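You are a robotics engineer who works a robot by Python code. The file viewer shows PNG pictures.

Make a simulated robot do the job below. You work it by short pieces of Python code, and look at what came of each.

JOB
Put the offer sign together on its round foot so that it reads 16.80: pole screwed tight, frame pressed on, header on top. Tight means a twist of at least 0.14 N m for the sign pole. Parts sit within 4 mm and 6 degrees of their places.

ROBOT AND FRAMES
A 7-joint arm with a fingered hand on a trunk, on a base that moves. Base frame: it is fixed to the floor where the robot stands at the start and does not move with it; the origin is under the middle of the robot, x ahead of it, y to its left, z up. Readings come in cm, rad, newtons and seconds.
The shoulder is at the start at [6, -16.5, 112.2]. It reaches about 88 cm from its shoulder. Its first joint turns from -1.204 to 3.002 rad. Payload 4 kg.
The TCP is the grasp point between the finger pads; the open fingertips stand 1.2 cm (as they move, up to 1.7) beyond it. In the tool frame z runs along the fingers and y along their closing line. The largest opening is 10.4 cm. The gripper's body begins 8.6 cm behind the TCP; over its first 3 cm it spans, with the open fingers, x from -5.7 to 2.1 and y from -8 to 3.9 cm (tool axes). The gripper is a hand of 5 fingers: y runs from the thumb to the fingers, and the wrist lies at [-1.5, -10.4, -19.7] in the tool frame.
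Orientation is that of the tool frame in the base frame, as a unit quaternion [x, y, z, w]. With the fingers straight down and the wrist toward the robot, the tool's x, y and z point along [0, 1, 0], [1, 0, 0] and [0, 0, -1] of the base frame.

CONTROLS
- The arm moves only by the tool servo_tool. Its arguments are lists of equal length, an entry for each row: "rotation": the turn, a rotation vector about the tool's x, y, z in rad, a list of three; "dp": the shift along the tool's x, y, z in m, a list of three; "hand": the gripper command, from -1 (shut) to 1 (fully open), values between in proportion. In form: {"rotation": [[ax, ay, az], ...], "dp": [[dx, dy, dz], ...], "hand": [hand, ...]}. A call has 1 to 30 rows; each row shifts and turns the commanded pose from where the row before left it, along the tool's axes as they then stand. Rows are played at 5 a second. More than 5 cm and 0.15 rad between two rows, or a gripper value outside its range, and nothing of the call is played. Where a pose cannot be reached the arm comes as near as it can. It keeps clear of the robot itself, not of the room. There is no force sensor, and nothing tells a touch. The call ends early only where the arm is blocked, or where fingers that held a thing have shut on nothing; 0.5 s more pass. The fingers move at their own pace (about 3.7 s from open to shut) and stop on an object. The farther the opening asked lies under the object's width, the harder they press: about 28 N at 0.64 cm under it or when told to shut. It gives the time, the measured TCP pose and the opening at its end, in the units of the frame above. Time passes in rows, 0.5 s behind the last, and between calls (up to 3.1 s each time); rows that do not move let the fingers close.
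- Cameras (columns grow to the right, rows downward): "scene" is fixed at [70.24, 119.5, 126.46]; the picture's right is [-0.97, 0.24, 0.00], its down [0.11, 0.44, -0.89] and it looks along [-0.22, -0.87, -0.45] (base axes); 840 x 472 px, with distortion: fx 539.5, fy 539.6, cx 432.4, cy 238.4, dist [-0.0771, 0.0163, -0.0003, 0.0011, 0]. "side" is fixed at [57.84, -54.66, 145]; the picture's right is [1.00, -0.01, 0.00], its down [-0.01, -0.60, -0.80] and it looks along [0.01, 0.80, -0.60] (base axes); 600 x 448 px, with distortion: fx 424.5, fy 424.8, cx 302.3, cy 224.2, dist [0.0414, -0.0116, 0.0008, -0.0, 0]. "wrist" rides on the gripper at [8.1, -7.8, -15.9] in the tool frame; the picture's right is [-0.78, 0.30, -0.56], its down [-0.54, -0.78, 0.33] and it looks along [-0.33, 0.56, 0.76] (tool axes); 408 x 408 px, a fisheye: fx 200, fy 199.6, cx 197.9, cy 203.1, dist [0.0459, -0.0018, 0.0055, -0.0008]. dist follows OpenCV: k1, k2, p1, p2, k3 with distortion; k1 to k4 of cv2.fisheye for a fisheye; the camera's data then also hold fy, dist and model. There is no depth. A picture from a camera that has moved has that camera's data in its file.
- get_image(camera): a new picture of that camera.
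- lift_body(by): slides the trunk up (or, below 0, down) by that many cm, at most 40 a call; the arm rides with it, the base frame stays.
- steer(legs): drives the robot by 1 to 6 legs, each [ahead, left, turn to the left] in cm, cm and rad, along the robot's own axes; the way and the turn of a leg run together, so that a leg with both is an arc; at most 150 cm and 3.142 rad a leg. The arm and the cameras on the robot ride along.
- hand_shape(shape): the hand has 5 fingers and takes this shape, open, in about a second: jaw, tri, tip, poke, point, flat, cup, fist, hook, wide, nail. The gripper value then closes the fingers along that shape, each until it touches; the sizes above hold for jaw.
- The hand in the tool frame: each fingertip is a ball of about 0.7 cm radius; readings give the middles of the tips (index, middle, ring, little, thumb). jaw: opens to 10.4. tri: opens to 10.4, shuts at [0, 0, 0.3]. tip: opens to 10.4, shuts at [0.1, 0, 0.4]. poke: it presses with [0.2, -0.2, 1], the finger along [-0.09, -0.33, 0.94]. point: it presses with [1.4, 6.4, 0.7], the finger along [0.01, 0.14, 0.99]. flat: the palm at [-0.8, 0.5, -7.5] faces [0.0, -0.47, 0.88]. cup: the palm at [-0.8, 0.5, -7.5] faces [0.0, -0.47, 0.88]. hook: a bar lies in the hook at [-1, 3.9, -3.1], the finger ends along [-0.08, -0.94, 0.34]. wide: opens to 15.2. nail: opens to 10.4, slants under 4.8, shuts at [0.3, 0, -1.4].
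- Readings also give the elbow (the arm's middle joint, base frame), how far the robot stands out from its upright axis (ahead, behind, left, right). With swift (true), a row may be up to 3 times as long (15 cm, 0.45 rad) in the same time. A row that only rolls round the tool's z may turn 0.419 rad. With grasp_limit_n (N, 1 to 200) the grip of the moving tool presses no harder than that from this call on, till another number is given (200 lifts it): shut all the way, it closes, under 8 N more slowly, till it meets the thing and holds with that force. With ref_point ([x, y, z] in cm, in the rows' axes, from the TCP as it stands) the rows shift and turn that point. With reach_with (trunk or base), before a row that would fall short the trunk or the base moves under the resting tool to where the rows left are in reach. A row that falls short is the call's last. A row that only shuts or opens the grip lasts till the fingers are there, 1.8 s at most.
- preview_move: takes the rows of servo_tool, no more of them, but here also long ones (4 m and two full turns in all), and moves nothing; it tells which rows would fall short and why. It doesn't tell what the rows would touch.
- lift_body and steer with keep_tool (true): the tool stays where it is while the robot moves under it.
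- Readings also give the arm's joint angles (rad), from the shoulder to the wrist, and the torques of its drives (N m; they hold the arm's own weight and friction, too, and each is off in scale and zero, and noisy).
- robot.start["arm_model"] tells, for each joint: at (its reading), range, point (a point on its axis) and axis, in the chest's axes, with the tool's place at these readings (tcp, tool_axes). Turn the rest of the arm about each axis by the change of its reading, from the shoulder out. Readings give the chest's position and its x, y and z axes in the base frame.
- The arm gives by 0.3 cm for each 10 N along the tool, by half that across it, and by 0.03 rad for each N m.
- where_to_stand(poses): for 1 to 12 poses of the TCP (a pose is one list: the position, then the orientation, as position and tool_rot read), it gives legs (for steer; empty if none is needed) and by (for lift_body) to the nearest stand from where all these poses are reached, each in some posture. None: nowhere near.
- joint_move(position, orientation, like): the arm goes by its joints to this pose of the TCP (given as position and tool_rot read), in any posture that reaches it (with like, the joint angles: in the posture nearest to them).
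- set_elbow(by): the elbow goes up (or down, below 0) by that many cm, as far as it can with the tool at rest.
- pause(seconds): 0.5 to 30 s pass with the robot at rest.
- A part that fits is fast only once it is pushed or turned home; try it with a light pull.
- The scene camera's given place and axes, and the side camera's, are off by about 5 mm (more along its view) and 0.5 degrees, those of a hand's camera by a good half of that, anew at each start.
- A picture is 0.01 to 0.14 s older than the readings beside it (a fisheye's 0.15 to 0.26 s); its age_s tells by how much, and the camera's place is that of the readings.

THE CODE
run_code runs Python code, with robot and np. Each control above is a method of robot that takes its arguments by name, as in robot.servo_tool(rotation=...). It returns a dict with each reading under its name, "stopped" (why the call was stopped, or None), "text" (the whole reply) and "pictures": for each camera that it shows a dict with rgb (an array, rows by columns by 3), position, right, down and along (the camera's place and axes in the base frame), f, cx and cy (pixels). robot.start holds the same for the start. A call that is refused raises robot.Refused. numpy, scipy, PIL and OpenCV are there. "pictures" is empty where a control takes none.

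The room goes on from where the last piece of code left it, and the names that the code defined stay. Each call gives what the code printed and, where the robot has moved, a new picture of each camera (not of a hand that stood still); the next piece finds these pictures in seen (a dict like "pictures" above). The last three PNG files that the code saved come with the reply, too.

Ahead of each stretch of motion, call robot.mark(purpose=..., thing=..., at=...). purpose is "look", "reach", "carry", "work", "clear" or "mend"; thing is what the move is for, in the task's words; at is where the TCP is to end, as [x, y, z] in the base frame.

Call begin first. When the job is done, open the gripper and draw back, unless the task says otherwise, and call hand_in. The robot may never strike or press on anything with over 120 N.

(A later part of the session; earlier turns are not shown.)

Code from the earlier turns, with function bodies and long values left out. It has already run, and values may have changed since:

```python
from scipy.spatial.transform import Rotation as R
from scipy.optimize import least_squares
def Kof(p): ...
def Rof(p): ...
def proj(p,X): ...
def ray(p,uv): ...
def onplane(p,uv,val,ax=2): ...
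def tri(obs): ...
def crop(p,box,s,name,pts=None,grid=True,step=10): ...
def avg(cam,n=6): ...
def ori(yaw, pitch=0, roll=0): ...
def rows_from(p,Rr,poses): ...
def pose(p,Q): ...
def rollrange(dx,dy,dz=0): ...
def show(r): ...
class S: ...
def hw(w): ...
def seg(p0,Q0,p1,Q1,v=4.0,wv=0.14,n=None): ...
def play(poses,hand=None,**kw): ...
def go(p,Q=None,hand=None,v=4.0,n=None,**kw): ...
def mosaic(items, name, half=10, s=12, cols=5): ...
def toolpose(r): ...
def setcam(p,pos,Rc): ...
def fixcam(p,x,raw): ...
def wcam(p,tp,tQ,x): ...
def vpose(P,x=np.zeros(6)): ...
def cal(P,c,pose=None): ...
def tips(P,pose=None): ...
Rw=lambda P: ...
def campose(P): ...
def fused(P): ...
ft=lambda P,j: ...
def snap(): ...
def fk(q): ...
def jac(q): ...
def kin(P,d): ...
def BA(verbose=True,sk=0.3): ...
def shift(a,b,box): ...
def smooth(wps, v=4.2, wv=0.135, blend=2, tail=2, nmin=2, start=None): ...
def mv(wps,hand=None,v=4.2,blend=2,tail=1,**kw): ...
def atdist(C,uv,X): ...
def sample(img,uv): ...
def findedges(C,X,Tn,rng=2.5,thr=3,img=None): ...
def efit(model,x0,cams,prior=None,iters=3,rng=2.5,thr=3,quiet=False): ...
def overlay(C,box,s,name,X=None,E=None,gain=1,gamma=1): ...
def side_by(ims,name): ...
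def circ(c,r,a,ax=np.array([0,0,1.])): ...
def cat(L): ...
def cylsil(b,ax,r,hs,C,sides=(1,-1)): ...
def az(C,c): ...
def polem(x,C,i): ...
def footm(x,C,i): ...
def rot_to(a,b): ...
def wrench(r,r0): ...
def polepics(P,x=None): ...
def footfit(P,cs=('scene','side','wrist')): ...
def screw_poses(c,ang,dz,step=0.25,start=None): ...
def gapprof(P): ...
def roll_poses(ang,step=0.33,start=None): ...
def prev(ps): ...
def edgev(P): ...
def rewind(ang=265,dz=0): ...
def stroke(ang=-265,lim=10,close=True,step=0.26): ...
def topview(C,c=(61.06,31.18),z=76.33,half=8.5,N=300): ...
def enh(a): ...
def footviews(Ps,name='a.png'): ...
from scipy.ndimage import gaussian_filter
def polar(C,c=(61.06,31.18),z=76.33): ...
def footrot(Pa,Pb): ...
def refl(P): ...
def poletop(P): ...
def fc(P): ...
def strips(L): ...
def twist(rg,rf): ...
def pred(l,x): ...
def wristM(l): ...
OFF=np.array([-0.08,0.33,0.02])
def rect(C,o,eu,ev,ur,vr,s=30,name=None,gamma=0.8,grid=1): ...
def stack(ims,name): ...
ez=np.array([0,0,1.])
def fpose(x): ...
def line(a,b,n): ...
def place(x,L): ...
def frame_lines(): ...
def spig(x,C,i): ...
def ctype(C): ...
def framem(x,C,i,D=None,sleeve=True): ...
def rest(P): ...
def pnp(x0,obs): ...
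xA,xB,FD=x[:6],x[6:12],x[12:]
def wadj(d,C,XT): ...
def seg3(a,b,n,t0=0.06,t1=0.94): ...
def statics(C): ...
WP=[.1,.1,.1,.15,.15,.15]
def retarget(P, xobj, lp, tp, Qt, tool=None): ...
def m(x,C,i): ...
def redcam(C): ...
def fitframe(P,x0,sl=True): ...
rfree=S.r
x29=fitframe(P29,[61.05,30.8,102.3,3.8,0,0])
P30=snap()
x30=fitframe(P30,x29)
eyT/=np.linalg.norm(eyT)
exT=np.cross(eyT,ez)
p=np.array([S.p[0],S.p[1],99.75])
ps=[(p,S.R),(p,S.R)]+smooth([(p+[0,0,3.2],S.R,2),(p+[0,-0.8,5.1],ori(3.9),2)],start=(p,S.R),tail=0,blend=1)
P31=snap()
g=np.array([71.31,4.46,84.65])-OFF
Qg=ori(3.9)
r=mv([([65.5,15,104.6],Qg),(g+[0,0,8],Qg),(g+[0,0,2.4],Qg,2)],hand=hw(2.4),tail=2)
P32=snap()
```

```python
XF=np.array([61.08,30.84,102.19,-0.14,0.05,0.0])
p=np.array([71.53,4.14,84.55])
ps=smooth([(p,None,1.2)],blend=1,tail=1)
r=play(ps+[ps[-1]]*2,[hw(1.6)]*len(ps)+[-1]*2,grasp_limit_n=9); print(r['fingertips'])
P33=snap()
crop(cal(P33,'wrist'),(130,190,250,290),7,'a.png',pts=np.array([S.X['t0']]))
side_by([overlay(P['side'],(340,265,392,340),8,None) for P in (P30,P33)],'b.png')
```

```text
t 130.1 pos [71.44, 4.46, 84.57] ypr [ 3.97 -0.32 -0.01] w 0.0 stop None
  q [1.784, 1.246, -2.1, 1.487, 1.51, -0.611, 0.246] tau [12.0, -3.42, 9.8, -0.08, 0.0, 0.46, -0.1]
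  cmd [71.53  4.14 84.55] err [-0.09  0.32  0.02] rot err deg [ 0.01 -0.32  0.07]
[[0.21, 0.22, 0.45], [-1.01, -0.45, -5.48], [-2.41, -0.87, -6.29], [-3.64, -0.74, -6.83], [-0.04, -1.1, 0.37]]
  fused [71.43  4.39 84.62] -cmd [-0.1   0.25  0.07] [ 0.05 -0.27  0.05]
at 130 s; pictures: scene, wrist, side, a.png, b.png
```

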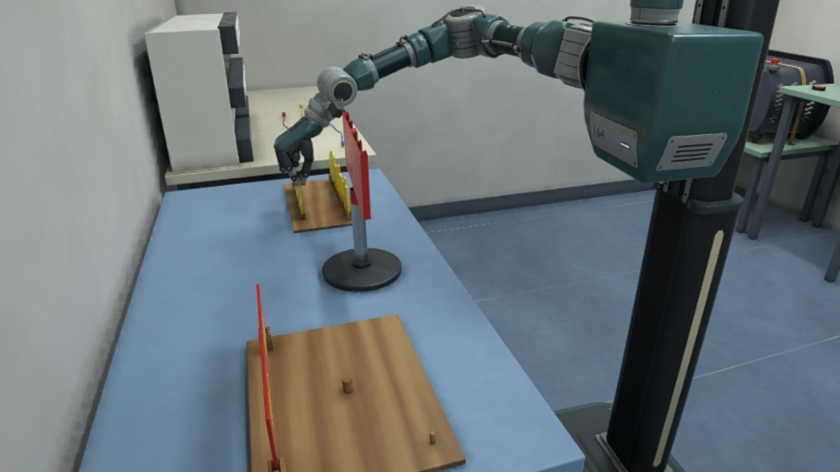

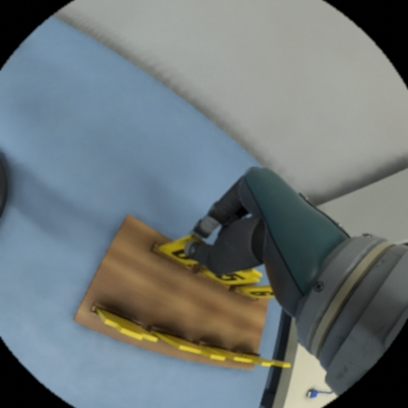

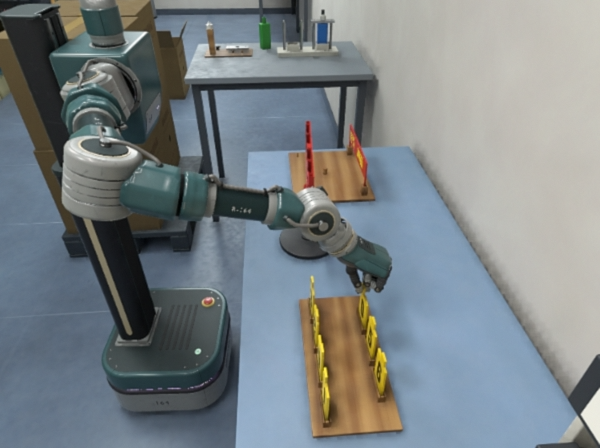

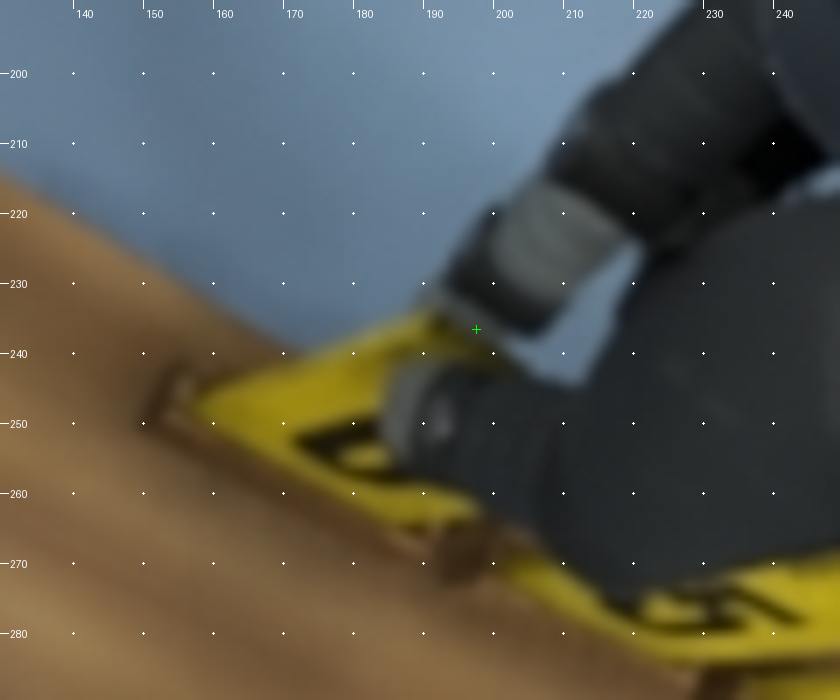

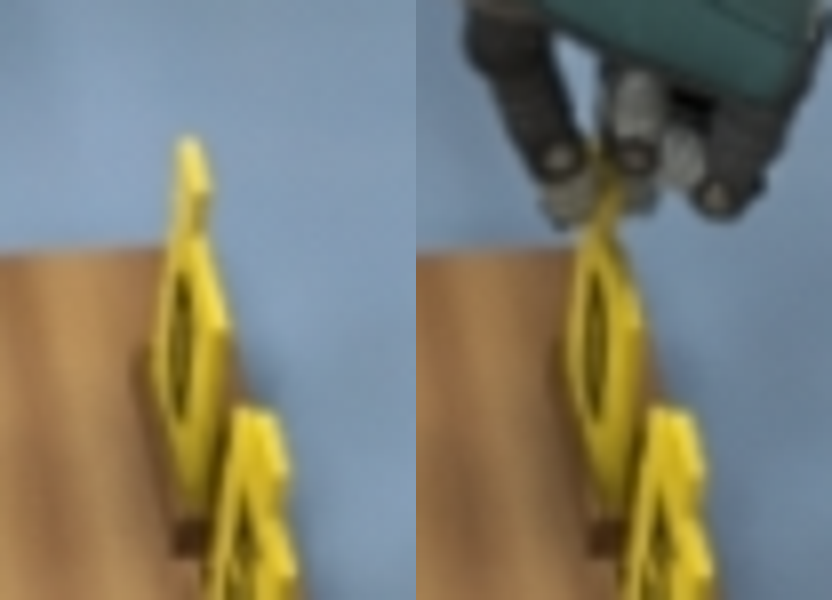

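```python
pF,QFr=fpose(XF)
t=pF+QFr.apply([0.3,-7.65,9.95])
robot.mark(purpose='carry',thing='digit tile 0',at=[float(t[0]),float(t[1]),103.7])
t=t-OFF; p=S.p.copy(); Qi=ori(-0.14)
r=mv([(p+[0,0,2.4],None,1.2),(p+[-1,0,12],None,3.5),([65,11,111],Qi,3.8),(t+[0,-1,1.6],Qi,3.2),(t,Qi,1)],tail=3); print(r['fingertips'],r['elbow'])
P34=snap()
crop(cal(P34,'wrist'),(100,190,250,310),7,'a.png')
crop(cal(P34,'scene'),(325,45,375,145),9,'b.png')
crop(cal(P34,'side'),(285,95,335,185),10,'c.png')
```

```text
t 134.5 pos [61.5, 23.1, 112.24] ypr [0.   0.   0.16] w 0.0 stop None
  q [2.33, 1.15, -1.841, 2.009, 1.538, -1.405, 0.86] tau [9.38, -8.43, 8.9, -2.1, -0.54, 0.3, -0.1]
  cmd [ 61.45  22.86 112.12] err [0.05 0.24 0.12] rot err deg [ 0.16 -0.    0.14]
[[0.21, 0.22, 0.45], [-0.92, -0.31, -5.87], [-2.48, -0.42, -6.57], [-3.68, -0.52, -7.07], [0.01, -1.04, 0.38]] [29.9, -0.69, 123.19]
  fused [ 61.47  23.11 112.27] -cmd [0.02 0.25 0.15] [0.15 0.03 0.11]
at 135 s; pictures: scene, wrist, side, a.png, b.png, c.png
```

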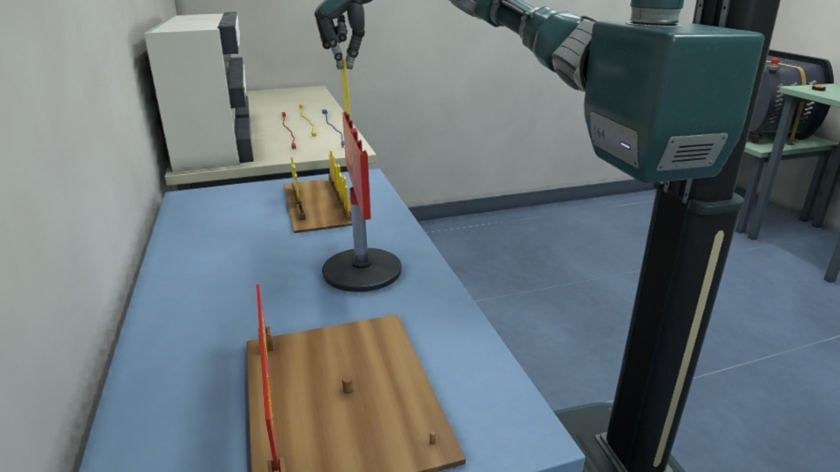

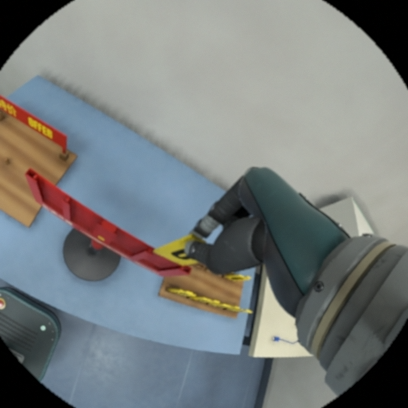

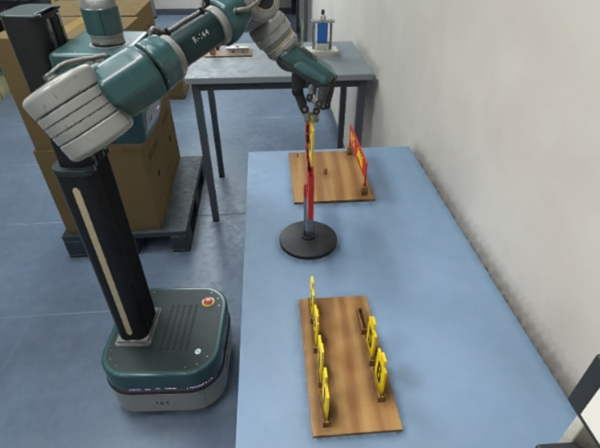

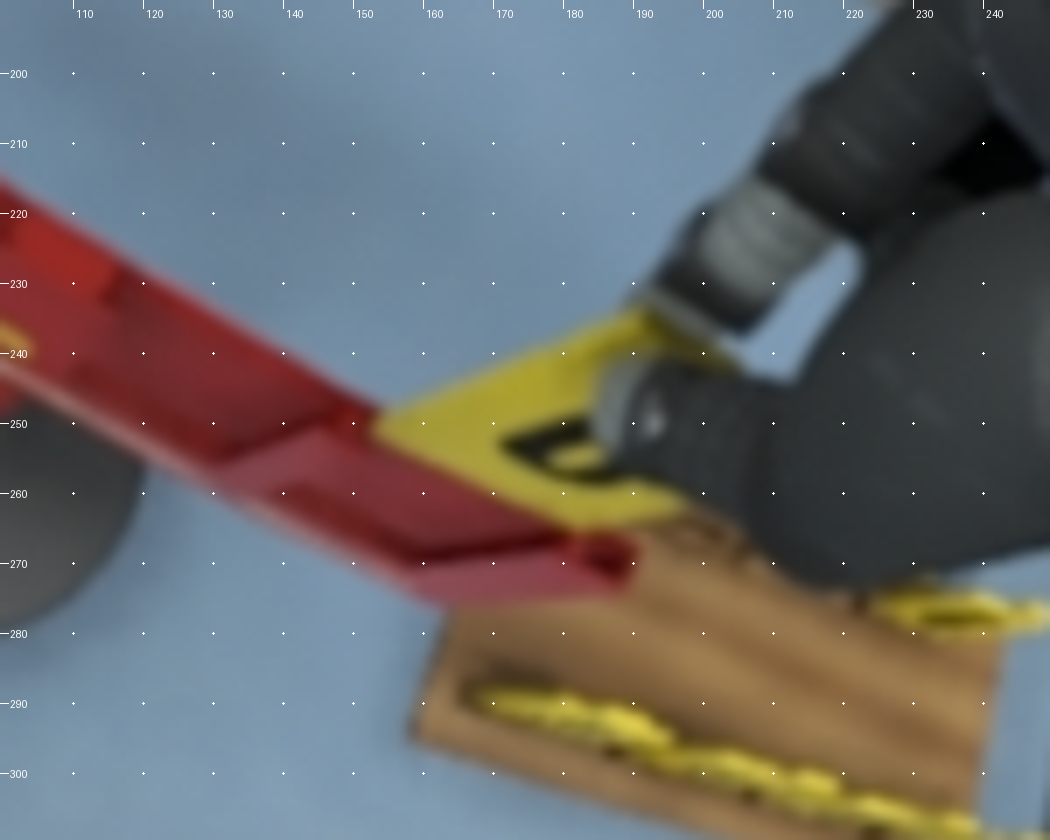

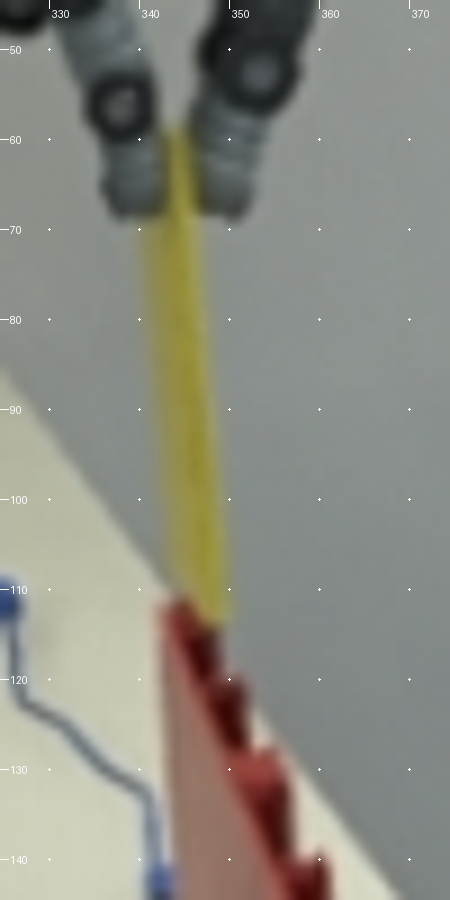

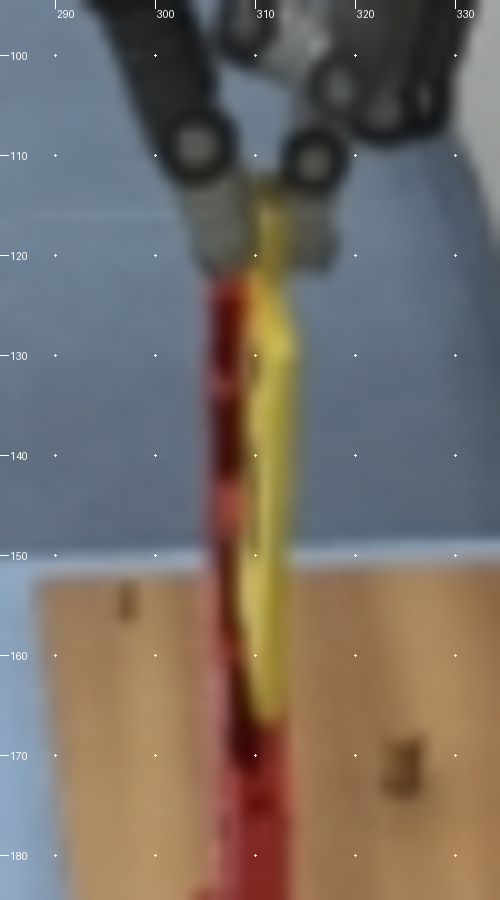

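```python
TD=np.array([2.5,0.22])
def tilem(x,C,i,D=None,z0=0.0):
    TW,TT=TD if D is None else D; p,Q=fpose(x); c=Q.inv().apply(C['position']-p); t=ctype(C)
    cs=np.array([[a*TT,b*TW] for a in(-1,1) for b in(-1,1)]); v=cs-c[:2]; m0=-c[:2]
    an=np.arctan2(m0[0]*v[:,1]-m0[1]*v[:,0],v@m0); A,B=cs[an.argmax()],cs[an.argmin()]
    vl=lambda c_,a,b,n:line([c_[0],c_[1],a],[c_[0],c_[1],b],n)
    if t=='w': L=[vl(A,0.6,7,16),vl(B,0.5,2.6,8),line([-TT,-TW+.4,0],[-TT,TW-.4,0],14)]
    elif t=='sc': L=[vl(A,z0+0.6,7.3,16),vl(B,z0+0.8,7.3,16)]+([line([-.05,TW,0],[.05,TW,0],2)] if z0==0 else [])
    else: L=[vl(A,z0+0.6,6,14),vl(B,z0+0.6,7.3,14)]+([line([-.05,-TW,0],[.05,-TW,0],2)] if z0==0 else [])
    return place(x,L)
def framew(yt):
    # frame edges seen by the wrist camera while a tile hangs over frame-local y = yt
    W,T_,H=FD[:3]; L=[line([-T_,W,-.5],[-T_,W,-H+.6],12),line([-T_,-W,-.5],[-T_,-W,-H+.6],12),line([-T_,-W+.5,-H],[-T_,W-.5,-H],30)]
    if yt+4<W-.6: L.append(line([T_,yt+3.5,0],[T_,W-.4,0],int(max(3,1.5*(W-yt-4)))))
    else: L.append(line([T_,W-1.2,0],[T_,W-.4,0],3))
    for y in (1.55,7.05,-5.75,-11.25): L.append(line([-T_,y,-.6],[-T_,y,-6.5],6))
    return place(XF,L)
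def yelcam(C):
    a=C['rgb'].astype(float); y=(a[...,1]-a[...,2]-1.2*np.abs(a[...,0]-a[...,1]))/(a[...,1]+a[...,2]+10)
    q=dict(C); q['rgb']=np.repeat(gaussian_filter(np.clip((y-0.0)/0.25,0,1)*200,0.8)[...,None],3,2); return q
def fittile(P,x0,yt,dims=False,name='b.png'):
    cs=[cal(P,'scene'),cal(P,'side'),cal(P,'wrist')]; rc=[yelcam(C) for C in cs]; x0=np.array(x0,float); x=x0.copy()
    wd=efit(lambda d,C,i:wadj(d,C,cat([framew(yt),statics(C)])),np.zeros(6),cs[2:],prior=WP,quiet=True)
    for rng in (7,5,3):
        E=[findedges(C,*tilem(x,C,i),rng=rng if i==2 else min(rng,3),thr=15) for i,C in enumerate(rc)]
        x=least_squares(lambda x:np.concatenate([(((proj(C,tilem(x,C,i)[0])-E[i][0])*E[i][1]).sum(1))[E[i][2]]*(1 if i==2 or rng==3 else 0.1) for i,C in enumerate(rc)]+[(x-x0)/[.5,.5,.1,4,3,3]]),x,loss='soft_l1').x
    def mm(x,C,i):
        XT=tilem(x[:6],C,i,x[12:14] if dims else None)
        return wadj(x[6:12],C,cat([XT,framew(yt),statics(C)])) if ctype(C)=='w' else XT
    x=efit(mm,np.r_[x,wd,TD if dims else []],cs,prior=[9]*6+WP+([9,9] if dims else []),rng=2.2); S.wd=x[6:12]
    p,Q=fpose(x); pF,QFr=fpose(XF); print('in frame',QFr.inv().apply(p-pF)-[0,yt,0],(QFr.inv()*Q).as_euler('ZYX',degrees=True))
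    ims=[]
    for i,C in enumerate(cs):
        u,v=proj(C,p)[0].astype(int); b=[(u-14,v-62,u+14,v+18),(u-13,v-52,u+13,v+18),(u-55,v-40,u+45,v+30)][i]
        ims.append(overlay(C,b,[8,9,7.5][i],None,mm(x,C,i)[0],S.E[i],gamma=0.8))
    side_by(ims,name); return x
xt=fittile(P34,[61.1,21.7,103.3,0,0,0],-9.15,dims=True)
def wc(P,wd):
    C=cal(P,'wrist'); D=R.from_rotvec(np.radians(wd[3:6])); c=C['position']+[8,-8,-16]
    return setcam(C,c+D.apply(C['position']-c)+wd[:3],D*R.from_matrix(Rof(C).T))
C34=wc(P34,S.wd); C31=wc(P31,np.array([-0.05,-0.06,0.03,-0.06,0.01,0.05]))
exF,eyF=QFr.apply([1,0,0]),QFr.apply([0,1,0])
stack([rect(C,pF-0.56*exF,-eyF,ez,(-14.5,14.5),(-6,3),s=40,gamma=0.7,grid=1) for C in (C31,C34)]+[rect(C,pF,-eyF,exF,(-14.5,14.5),(-1.5,1.5),s=40,gamma=0.7,grid=1) for C in (C31,cal(P31,'side'),cal(P32,'scene'))],'a.png')
```

```text
fit [ 61.07  21.79 103.37   1.74   1.8    0.89  -0.09   0.07  -0.06  -0.08
  -0.02  -0.04   2.27   0.24] sig [0.04 0.06 0.06 0.86 0.5  0.79 0.03 0.04 0.07 0.11 0.08 0.07 0.08 0.04] n [33, 26, 170] med 0.14
in frame [0.01 0.1  1.18] [1.88 1.75 0.88]
at 135 s; pictures: b.png, a.png
```

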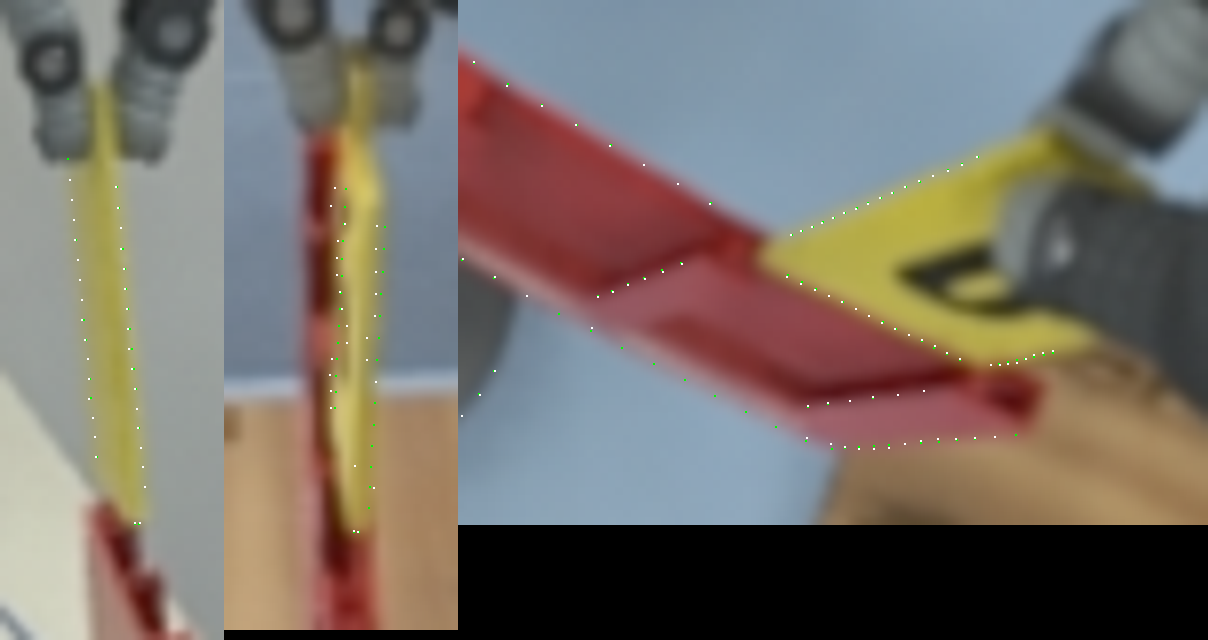

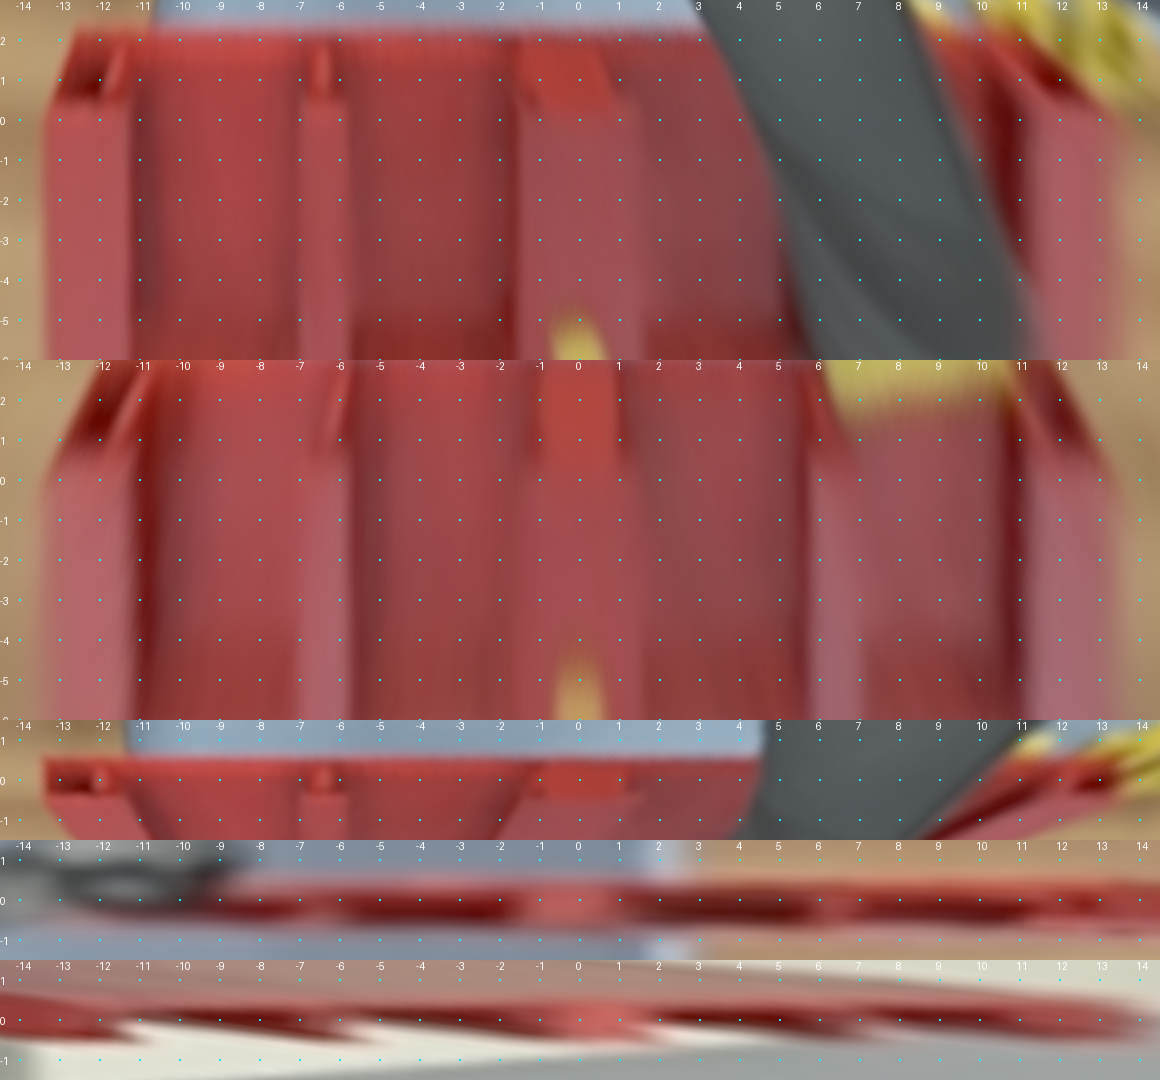

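```python
TD=np.array([2.32,0.23]); SX=-0.06
def align(P,xt,yt,z,keep=0.0,n=3):
    e=(QFr.inv()*fpose(xt)[1]).as_euler('ZYX',degrees=True)*keep
    pc,Qc=retarget(P,xt,[0,0,0],pF+QFr.apply([SX,yt,z]),QFr*R.from_euler('ZYX',e,degrees=True)); print('shift',pc-S.p)
    return seg(S.p,S.R,pc,Qc,n=n)
ps=align(P34,xt,-9.15,0.25,keep=0.15)
r=play(ps+[ps[-1]]*2); print(r['fingertips'])
P35=snap(); xt=fittile(P35,[61.0,21.7,102.45,0,0,0],-9.15)
```

```text
shift [-0.26  0.01 -0.94]
t 135.6 pos [61.16, 23.12, 111.1] ypr [-1.77 -1.63 -0.79] w 0.0 stop None
  q [2.323, 1.164, -1.85, 2.066, 1.473, -1.401, 0.932] tau [9.91, -7.45, 8.66, -1.6, -0.53, 0.28, -0.04]
  cmd [ 61.19  22.87 111.18] err [-0.03  0.25 -0.08] rot err deg [-0.09 -0.12 -0.06]
[[0.21, 0.33, 0.44], [-0.92, -0.31, -5.87], [-2.48, -0.42, -6.57], [-3.68, -0.52, -7.07], [0.01, -1.04, 0.38]]
  fused [ 61.17  23.15 111.19] -cmd [-0.03  0.28  0.01] [-0.03 -0.21 -0.08]
fit [ 60.97  21.81 102.35   0.22   0.02   0.19  -0.04   0.15   0.04  -0.1
   0.28   0.02] sig [0.04 0.08 0.12 0.46 0.51 0.91 0.03 0.04 0.06 0.11 0.08 0.07] n [30, 30, 175] med 0.17
in frame [-0.09  0.12  0.16] [ 0.36 -0.03  0.19]
at 136 s; pictures: scene, wrist, side, b.png
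```

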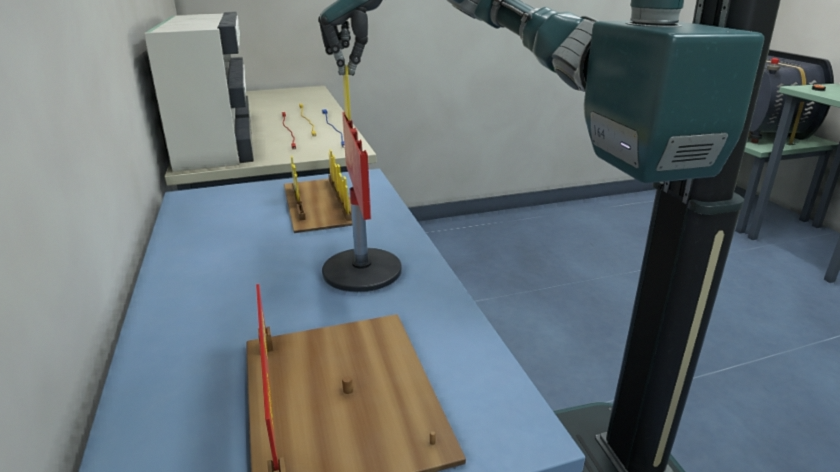

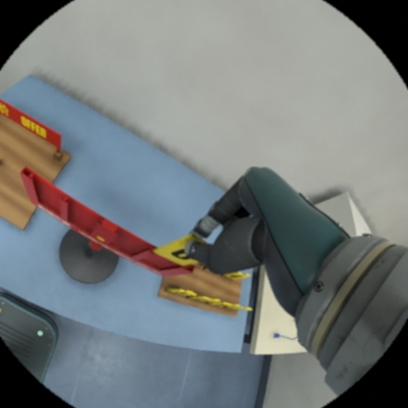

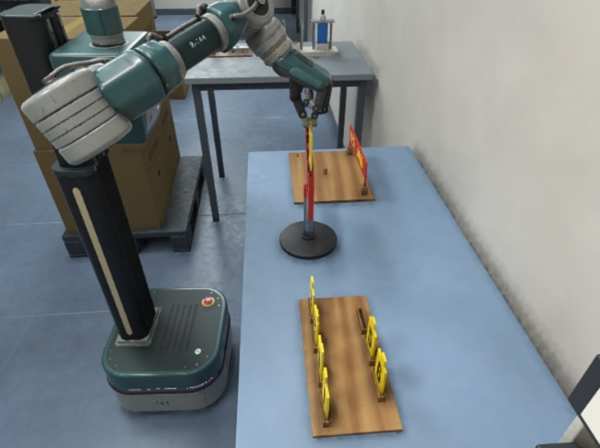

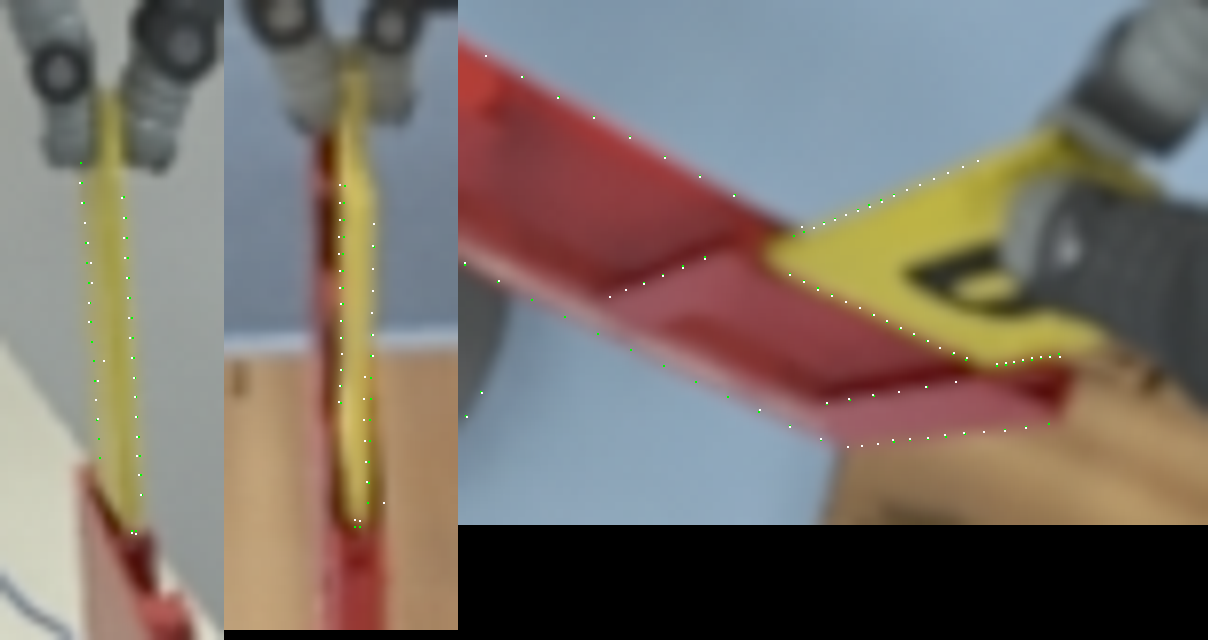

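```python
rfree=S.r
p1=S.p+[0.03,-0.1,-0.1]
ps=[(p1,S.R)]+seg(p1,S.R,p1+[0,0,-0.75],S.R,n=3)
r=play(ps+[ps[-1]]); print(r['fingertips']); wrench(r,rfree)
P36=snap()
def inhand(Pa,Pb):
    print('tile shift in wrist picture',shift(Pa['wrist'],Pb['wrist'],(164,246,184,259)))
inhand(P35,P36)
xt=fittile(P36,[61.0,21.7,101.5,0,0,0],-9.15)
```

```text
t 136.9 pos [61.12, 23.09, 110.35] ypr [-1.77 -1.79 -0.62] w 0.0 stop None
  q [2.347, 1.173, -1.897, 2.08, 1.464, -1.377, 0.939] tau [9.21, -8.76, 8.94, -2.19, -0.54, 0.27, -0.07]
  cmd [ 61.22  22.77 110.33] err [-0.1   0.32  0.02] rot err deg [ 0.07 -0.29 -0.05]
[[0.21, 0.33, 0.44], [-0.92, -0.31, -5.87], [-2.48, -0.42, -6.57], [-3.68, -0.52, -7.07], [0.01, -1.04, 0.38]]
  ext F [-2.62 -1.41 -1.  ] M [ 0.3  -0.59  0.12] dtau [-0.7  -1.31  0.28 -0.59 -0.01 -0.01 -0.03]
  fused [ 61.13  23.15 110.46] -cmd [-0.1   0.38  0.13] [-0.01 -0.24 -0.12]
tile shift in wrist picture [ 0.52 -0.4 ]
fit [ 61.06  21.68 101.5   -0.04  -1.3    0.02  -0.02  -0.01  -0.07  -0.05
   0.14  -0.11] sig [0.05 0.09 0.14 0.47 0.55 1.06 0.03 0.04 0.06 0.1  0.08 0.07] n [26, 26, 180] med 0.16
in frame [ 0.01 -0.01 -0.69] [ 0.1  -1.35  0.02]
at 137 s; pictures: scene, wrist, side, b.png
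```

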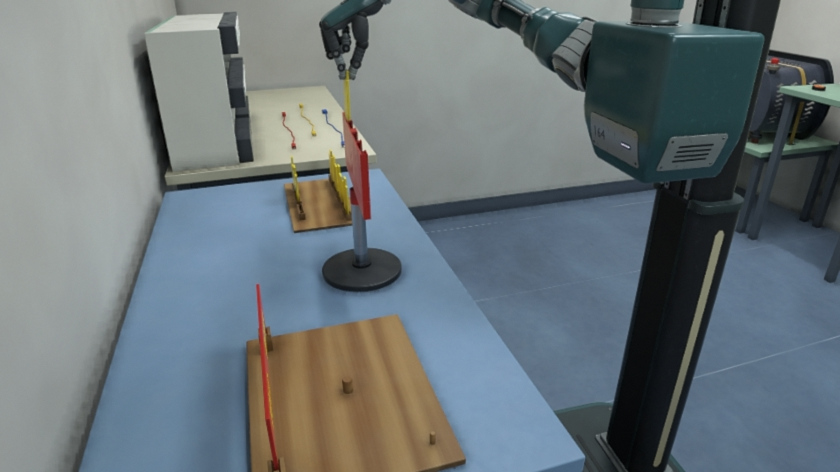

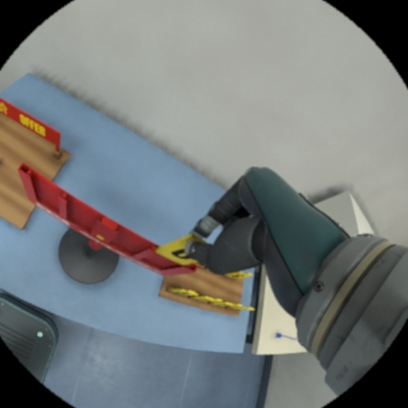

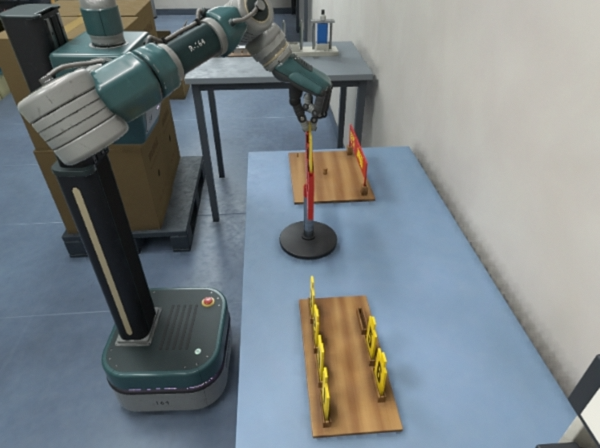

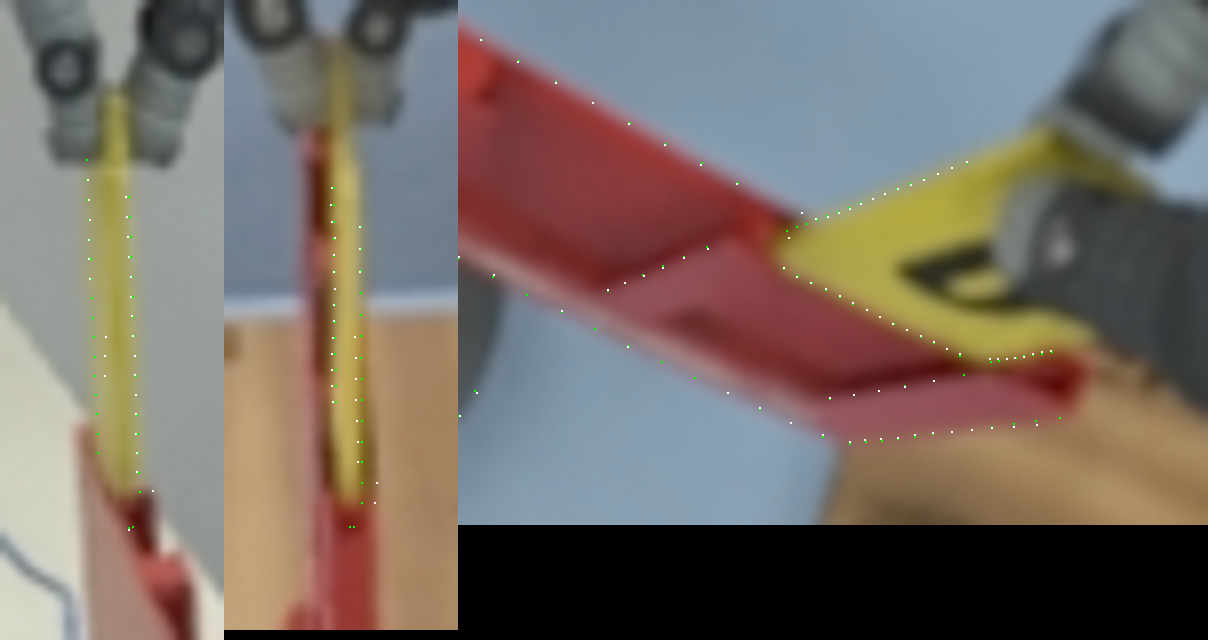

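```python
SX=0.02; rfree=S.r; p0=S.p.copy()
r=mv([(p0+[0.14,0,-0.7],None,0.7),(p0+[0.14,0,-6.75],None,1.0)],blend=1,tail=1); print(r['fingertips']); wrench(r,rfree)
P37=snap(); inhand(P36,P37)
def frontview(P,name='a.png',ur=(-14.5,14.5),vr=(-11,4),xo=-0.25):
    return rect(cal(P,'wrist'),pF+xo*exF,-eyF,ez,ur,vr,s=36,name=name,gamma=0.8)
frontview(P37)
side_by([overlay(P37['scene'],(325,85,375,160),8,None),overlay(P37['side'],(290,125,330,200),8,None)],'b.png')
```

```text
t 139.5 pos [61.14, 23.15, 103.69] ypr [-1.77 -1.79 -0.62] w 0.0 stop None
  q [2.217, 1.223, -1.943, 2.169, 1.306, -1.279, 1.016] tau [9.52, -8.04, 9.23, -1.37, -0.54, 0.4, -0.05]
  cmd [ 61.36  22.77 103.58] err [-0.22  0.38  0.11] rot err deg [ 0.07 -0.29 -0.05]
[[0.21, 0.33, 0.44], [-0.92, -0.31, -5.87], [-2.48, -0.42, -6.57], [-3.68, -0.52, -7.07], [0.01, -1.04, 0.38]]
  ext F [ 2.63  0.17 -0.05] M [-0.14  0.53 -0.06] dtau [0.31 0.72 0.29 0.82 0.   0.13 0.02]
  fused [ 61.25  23.06 103.78] -cmd [-0.11  0.3   0.2 ] [ 0.02 -0.23 -0.09]
tile shift in wrist picture [0.59 0.8 ]
at 140 s; pictures: scene, wrist, side, a.png, b.png
```

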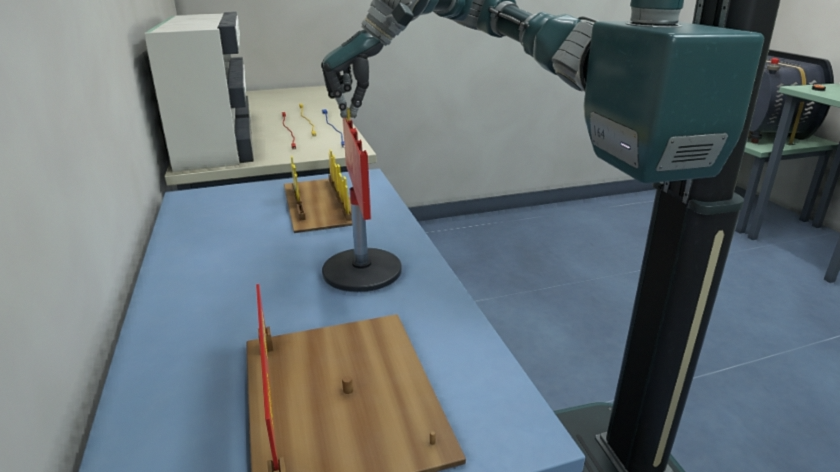

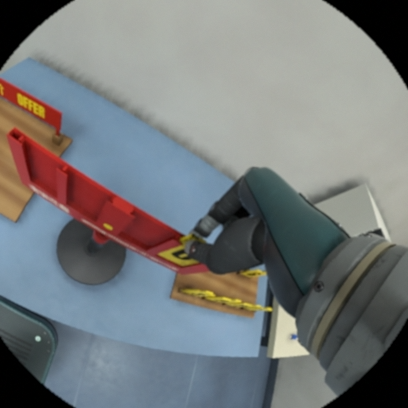

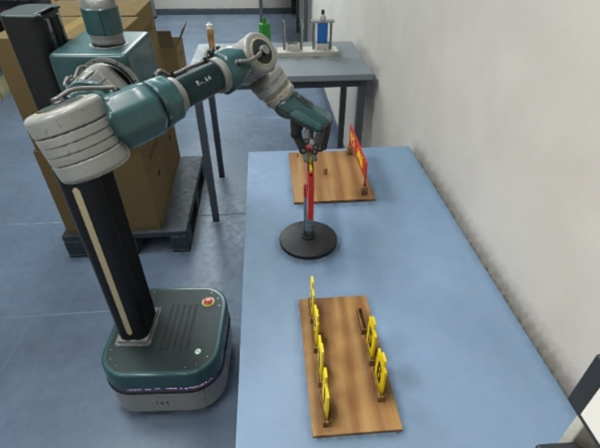

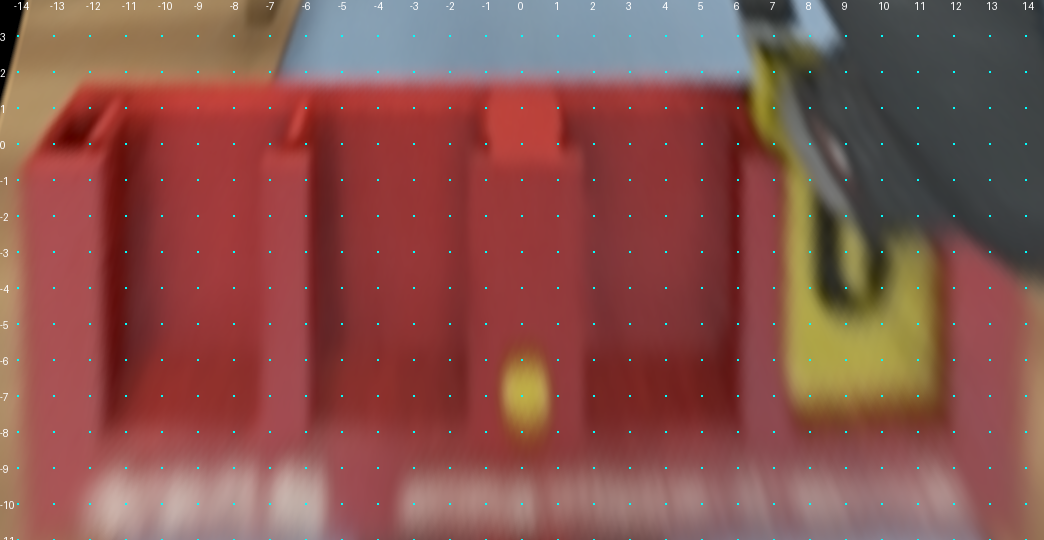

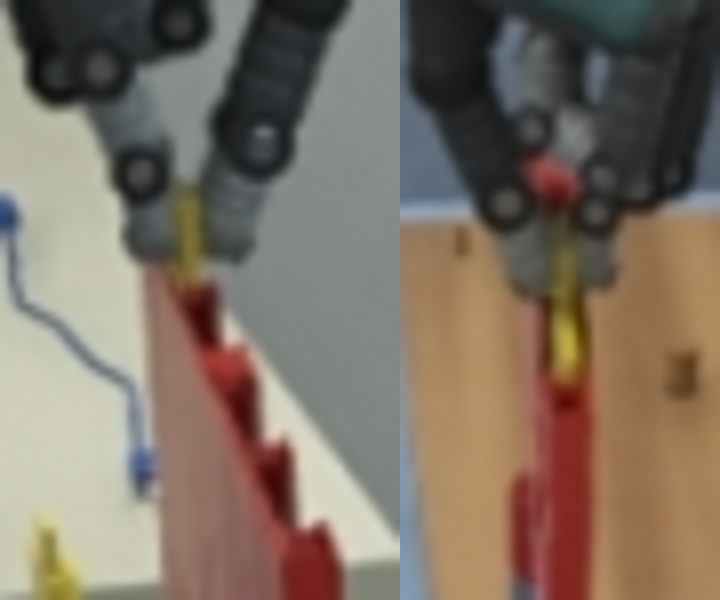

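```python
rfree=S.r
ps=seg(S.p,S.R,S.p+[0,0,-0.35],S.R,n=2)
r=play(ps+[ps[-1]]); print(r['fingertips']); wrench(r,rfree)
P38=snap(); inhand(P37,P38)
side_by([overlay(P38['scene'],(325,85,375,160),6,None),overlay(P38['side'],(290,125,330,200),6,None)],'b.png')
```

```text
t 140.2 pos [61.37, 23.1, 103.52] ypr [-1.85 -1.88 -0.7 ] w 0.0 stop None
  q [2.211, 1.223, -1.943, 2.168, 1.3, -1.276, 1.018] tau [7.66, -7.81, 7.33, -0.97, -0.23, 0.34, -0.06]
  cmd [ 61.36  22.77 103.23] err [0.01 0.33 0.29] rot err deg [-0.01 -0.37 -0.14]
[[0.21, 0.33, 0.44], [-0.92, -0.31, -5.87], [-2.48, -0.42, -6.57], [-3.68, -0.52, -7.07], [0.01, -1.04, 0.38]]
  ext F [-1.01 -0.15  5.17] M [-0.1   0.07 -0.06] dtau [-1.86  0.23 -1.9   0.4   0.31 -0.06 -0.01]
  fused [ 61.4   23.07 103.55] -cmd [0.03 0.3  0.32] [ 0.   -0.36 -0.15]
tile shift in wrist picture [-0.1   0.34]
at 140 s; pictures: scene, wrist, side, b.png
```

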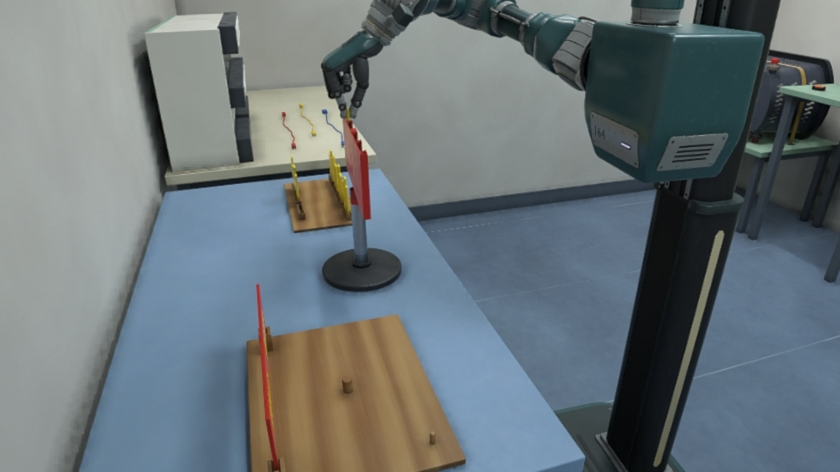

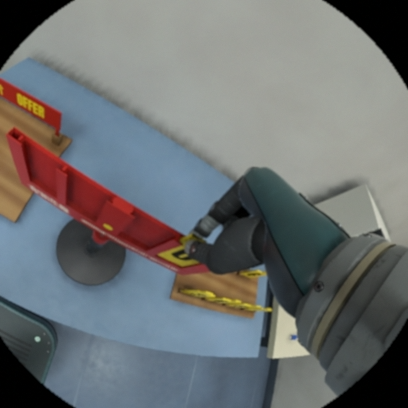

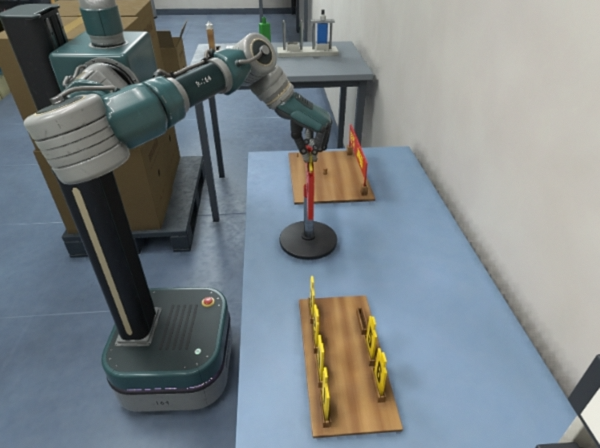

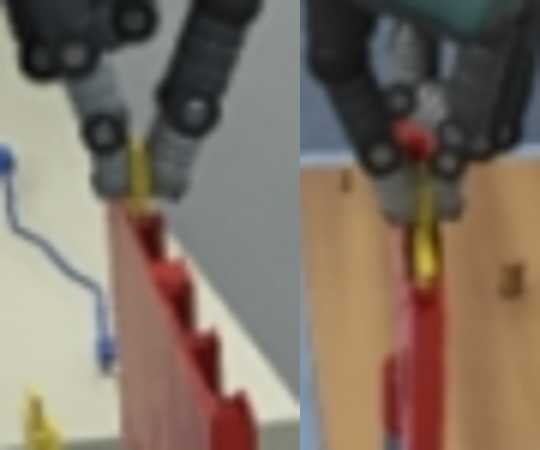

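```python
OFFR=np.array([-0.11,0.29,0.09])
def release_and_fetch(name_old,name,tab):
    robot.mark(purpose='clear',thing=name_old,at=[float(v) for v in S.p+OFF+[0,0,3]])
    p=S.p+[0,0,0.17]
    play([(p,S.R),(p,S.R)],[-1,hw(2.3)])
    g=np.array([tab[0]+0.25,tab[1]-0.03,84.65]); robot.mark(purpose='reach',thing=name,at=g.tolist()); g=g-OFFR; Qg=ori(3.9)
    wp=[(p+[0,0,3.2],S.R,1.7),([p[0]+(g[0]-p[0])*0.3,14,106.4],Qg),(g+[0,0,7],Qg),(g+[0,0,2.4],Qg,2.3),(g,Qg,1.2)]
    ps=smooth(wp,tail=2); hs=[hw(2.3)]*(len(ps)-4)+[hw(1.6)]*4
    r=play(ps,hs); print(r['fingertips'])
    P=snap(); crop(cal(P,'wrist'),(130,190,250,290),6,'a.png',pts=np.array([[tab[0],tab[1],85.2]])); return P
tab8=[61.79,-2.29]
P39=release_and_fetch('digit tile 0','digit tile 8',tab8)
```

```text
t 142.1 pos [61.2, 23.02, 103.6] ypr [-1.93 -1.63 -0.78] w 2.1 stop None
  q [2.211, 1.225, -1.943, 2.171, 1.3, -1.278, 1.018] tau [9.73, -7.18, 9.0, -1.44, -0.64, 0.26, -0.07]
  cmd [ 61.36  22.77 103.4 ] err [-0.16  0.25  0.2 ] rot err deg [-0.08 -0.12 -0.22]
t 146.0 pos [61.99, -2.34, 84.67] ypr [ 3.81 -0.08 -0.08] w 1.39 stop None
  q [1.861, 1.566, -2.1, 1.632, 1.545, -0.686, 0.016] tau [7.98, -4.82, 10.38, 0.89, 0.02, 0.42, -0.03]
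  cmd [62.15 -2.61 84.56] err [-0.16  0.27  0.11] rot err deg [-0.08 -0.08 -0.09]
[[0.01, 1.38, 0.43], [-1.0, -0.26, -4.73], [-2.56, -0.69, -5.42], [-3.54, -0.84, -6.2], [0.03, -1.54, 0.28]]
  fused [61.97 -2.31 84.65] -cmd [-0.18  0.3   0.09] [-0.02 -0.01 -0.03]
at 146 s; pictures: scene, wrist, side, a.png
```

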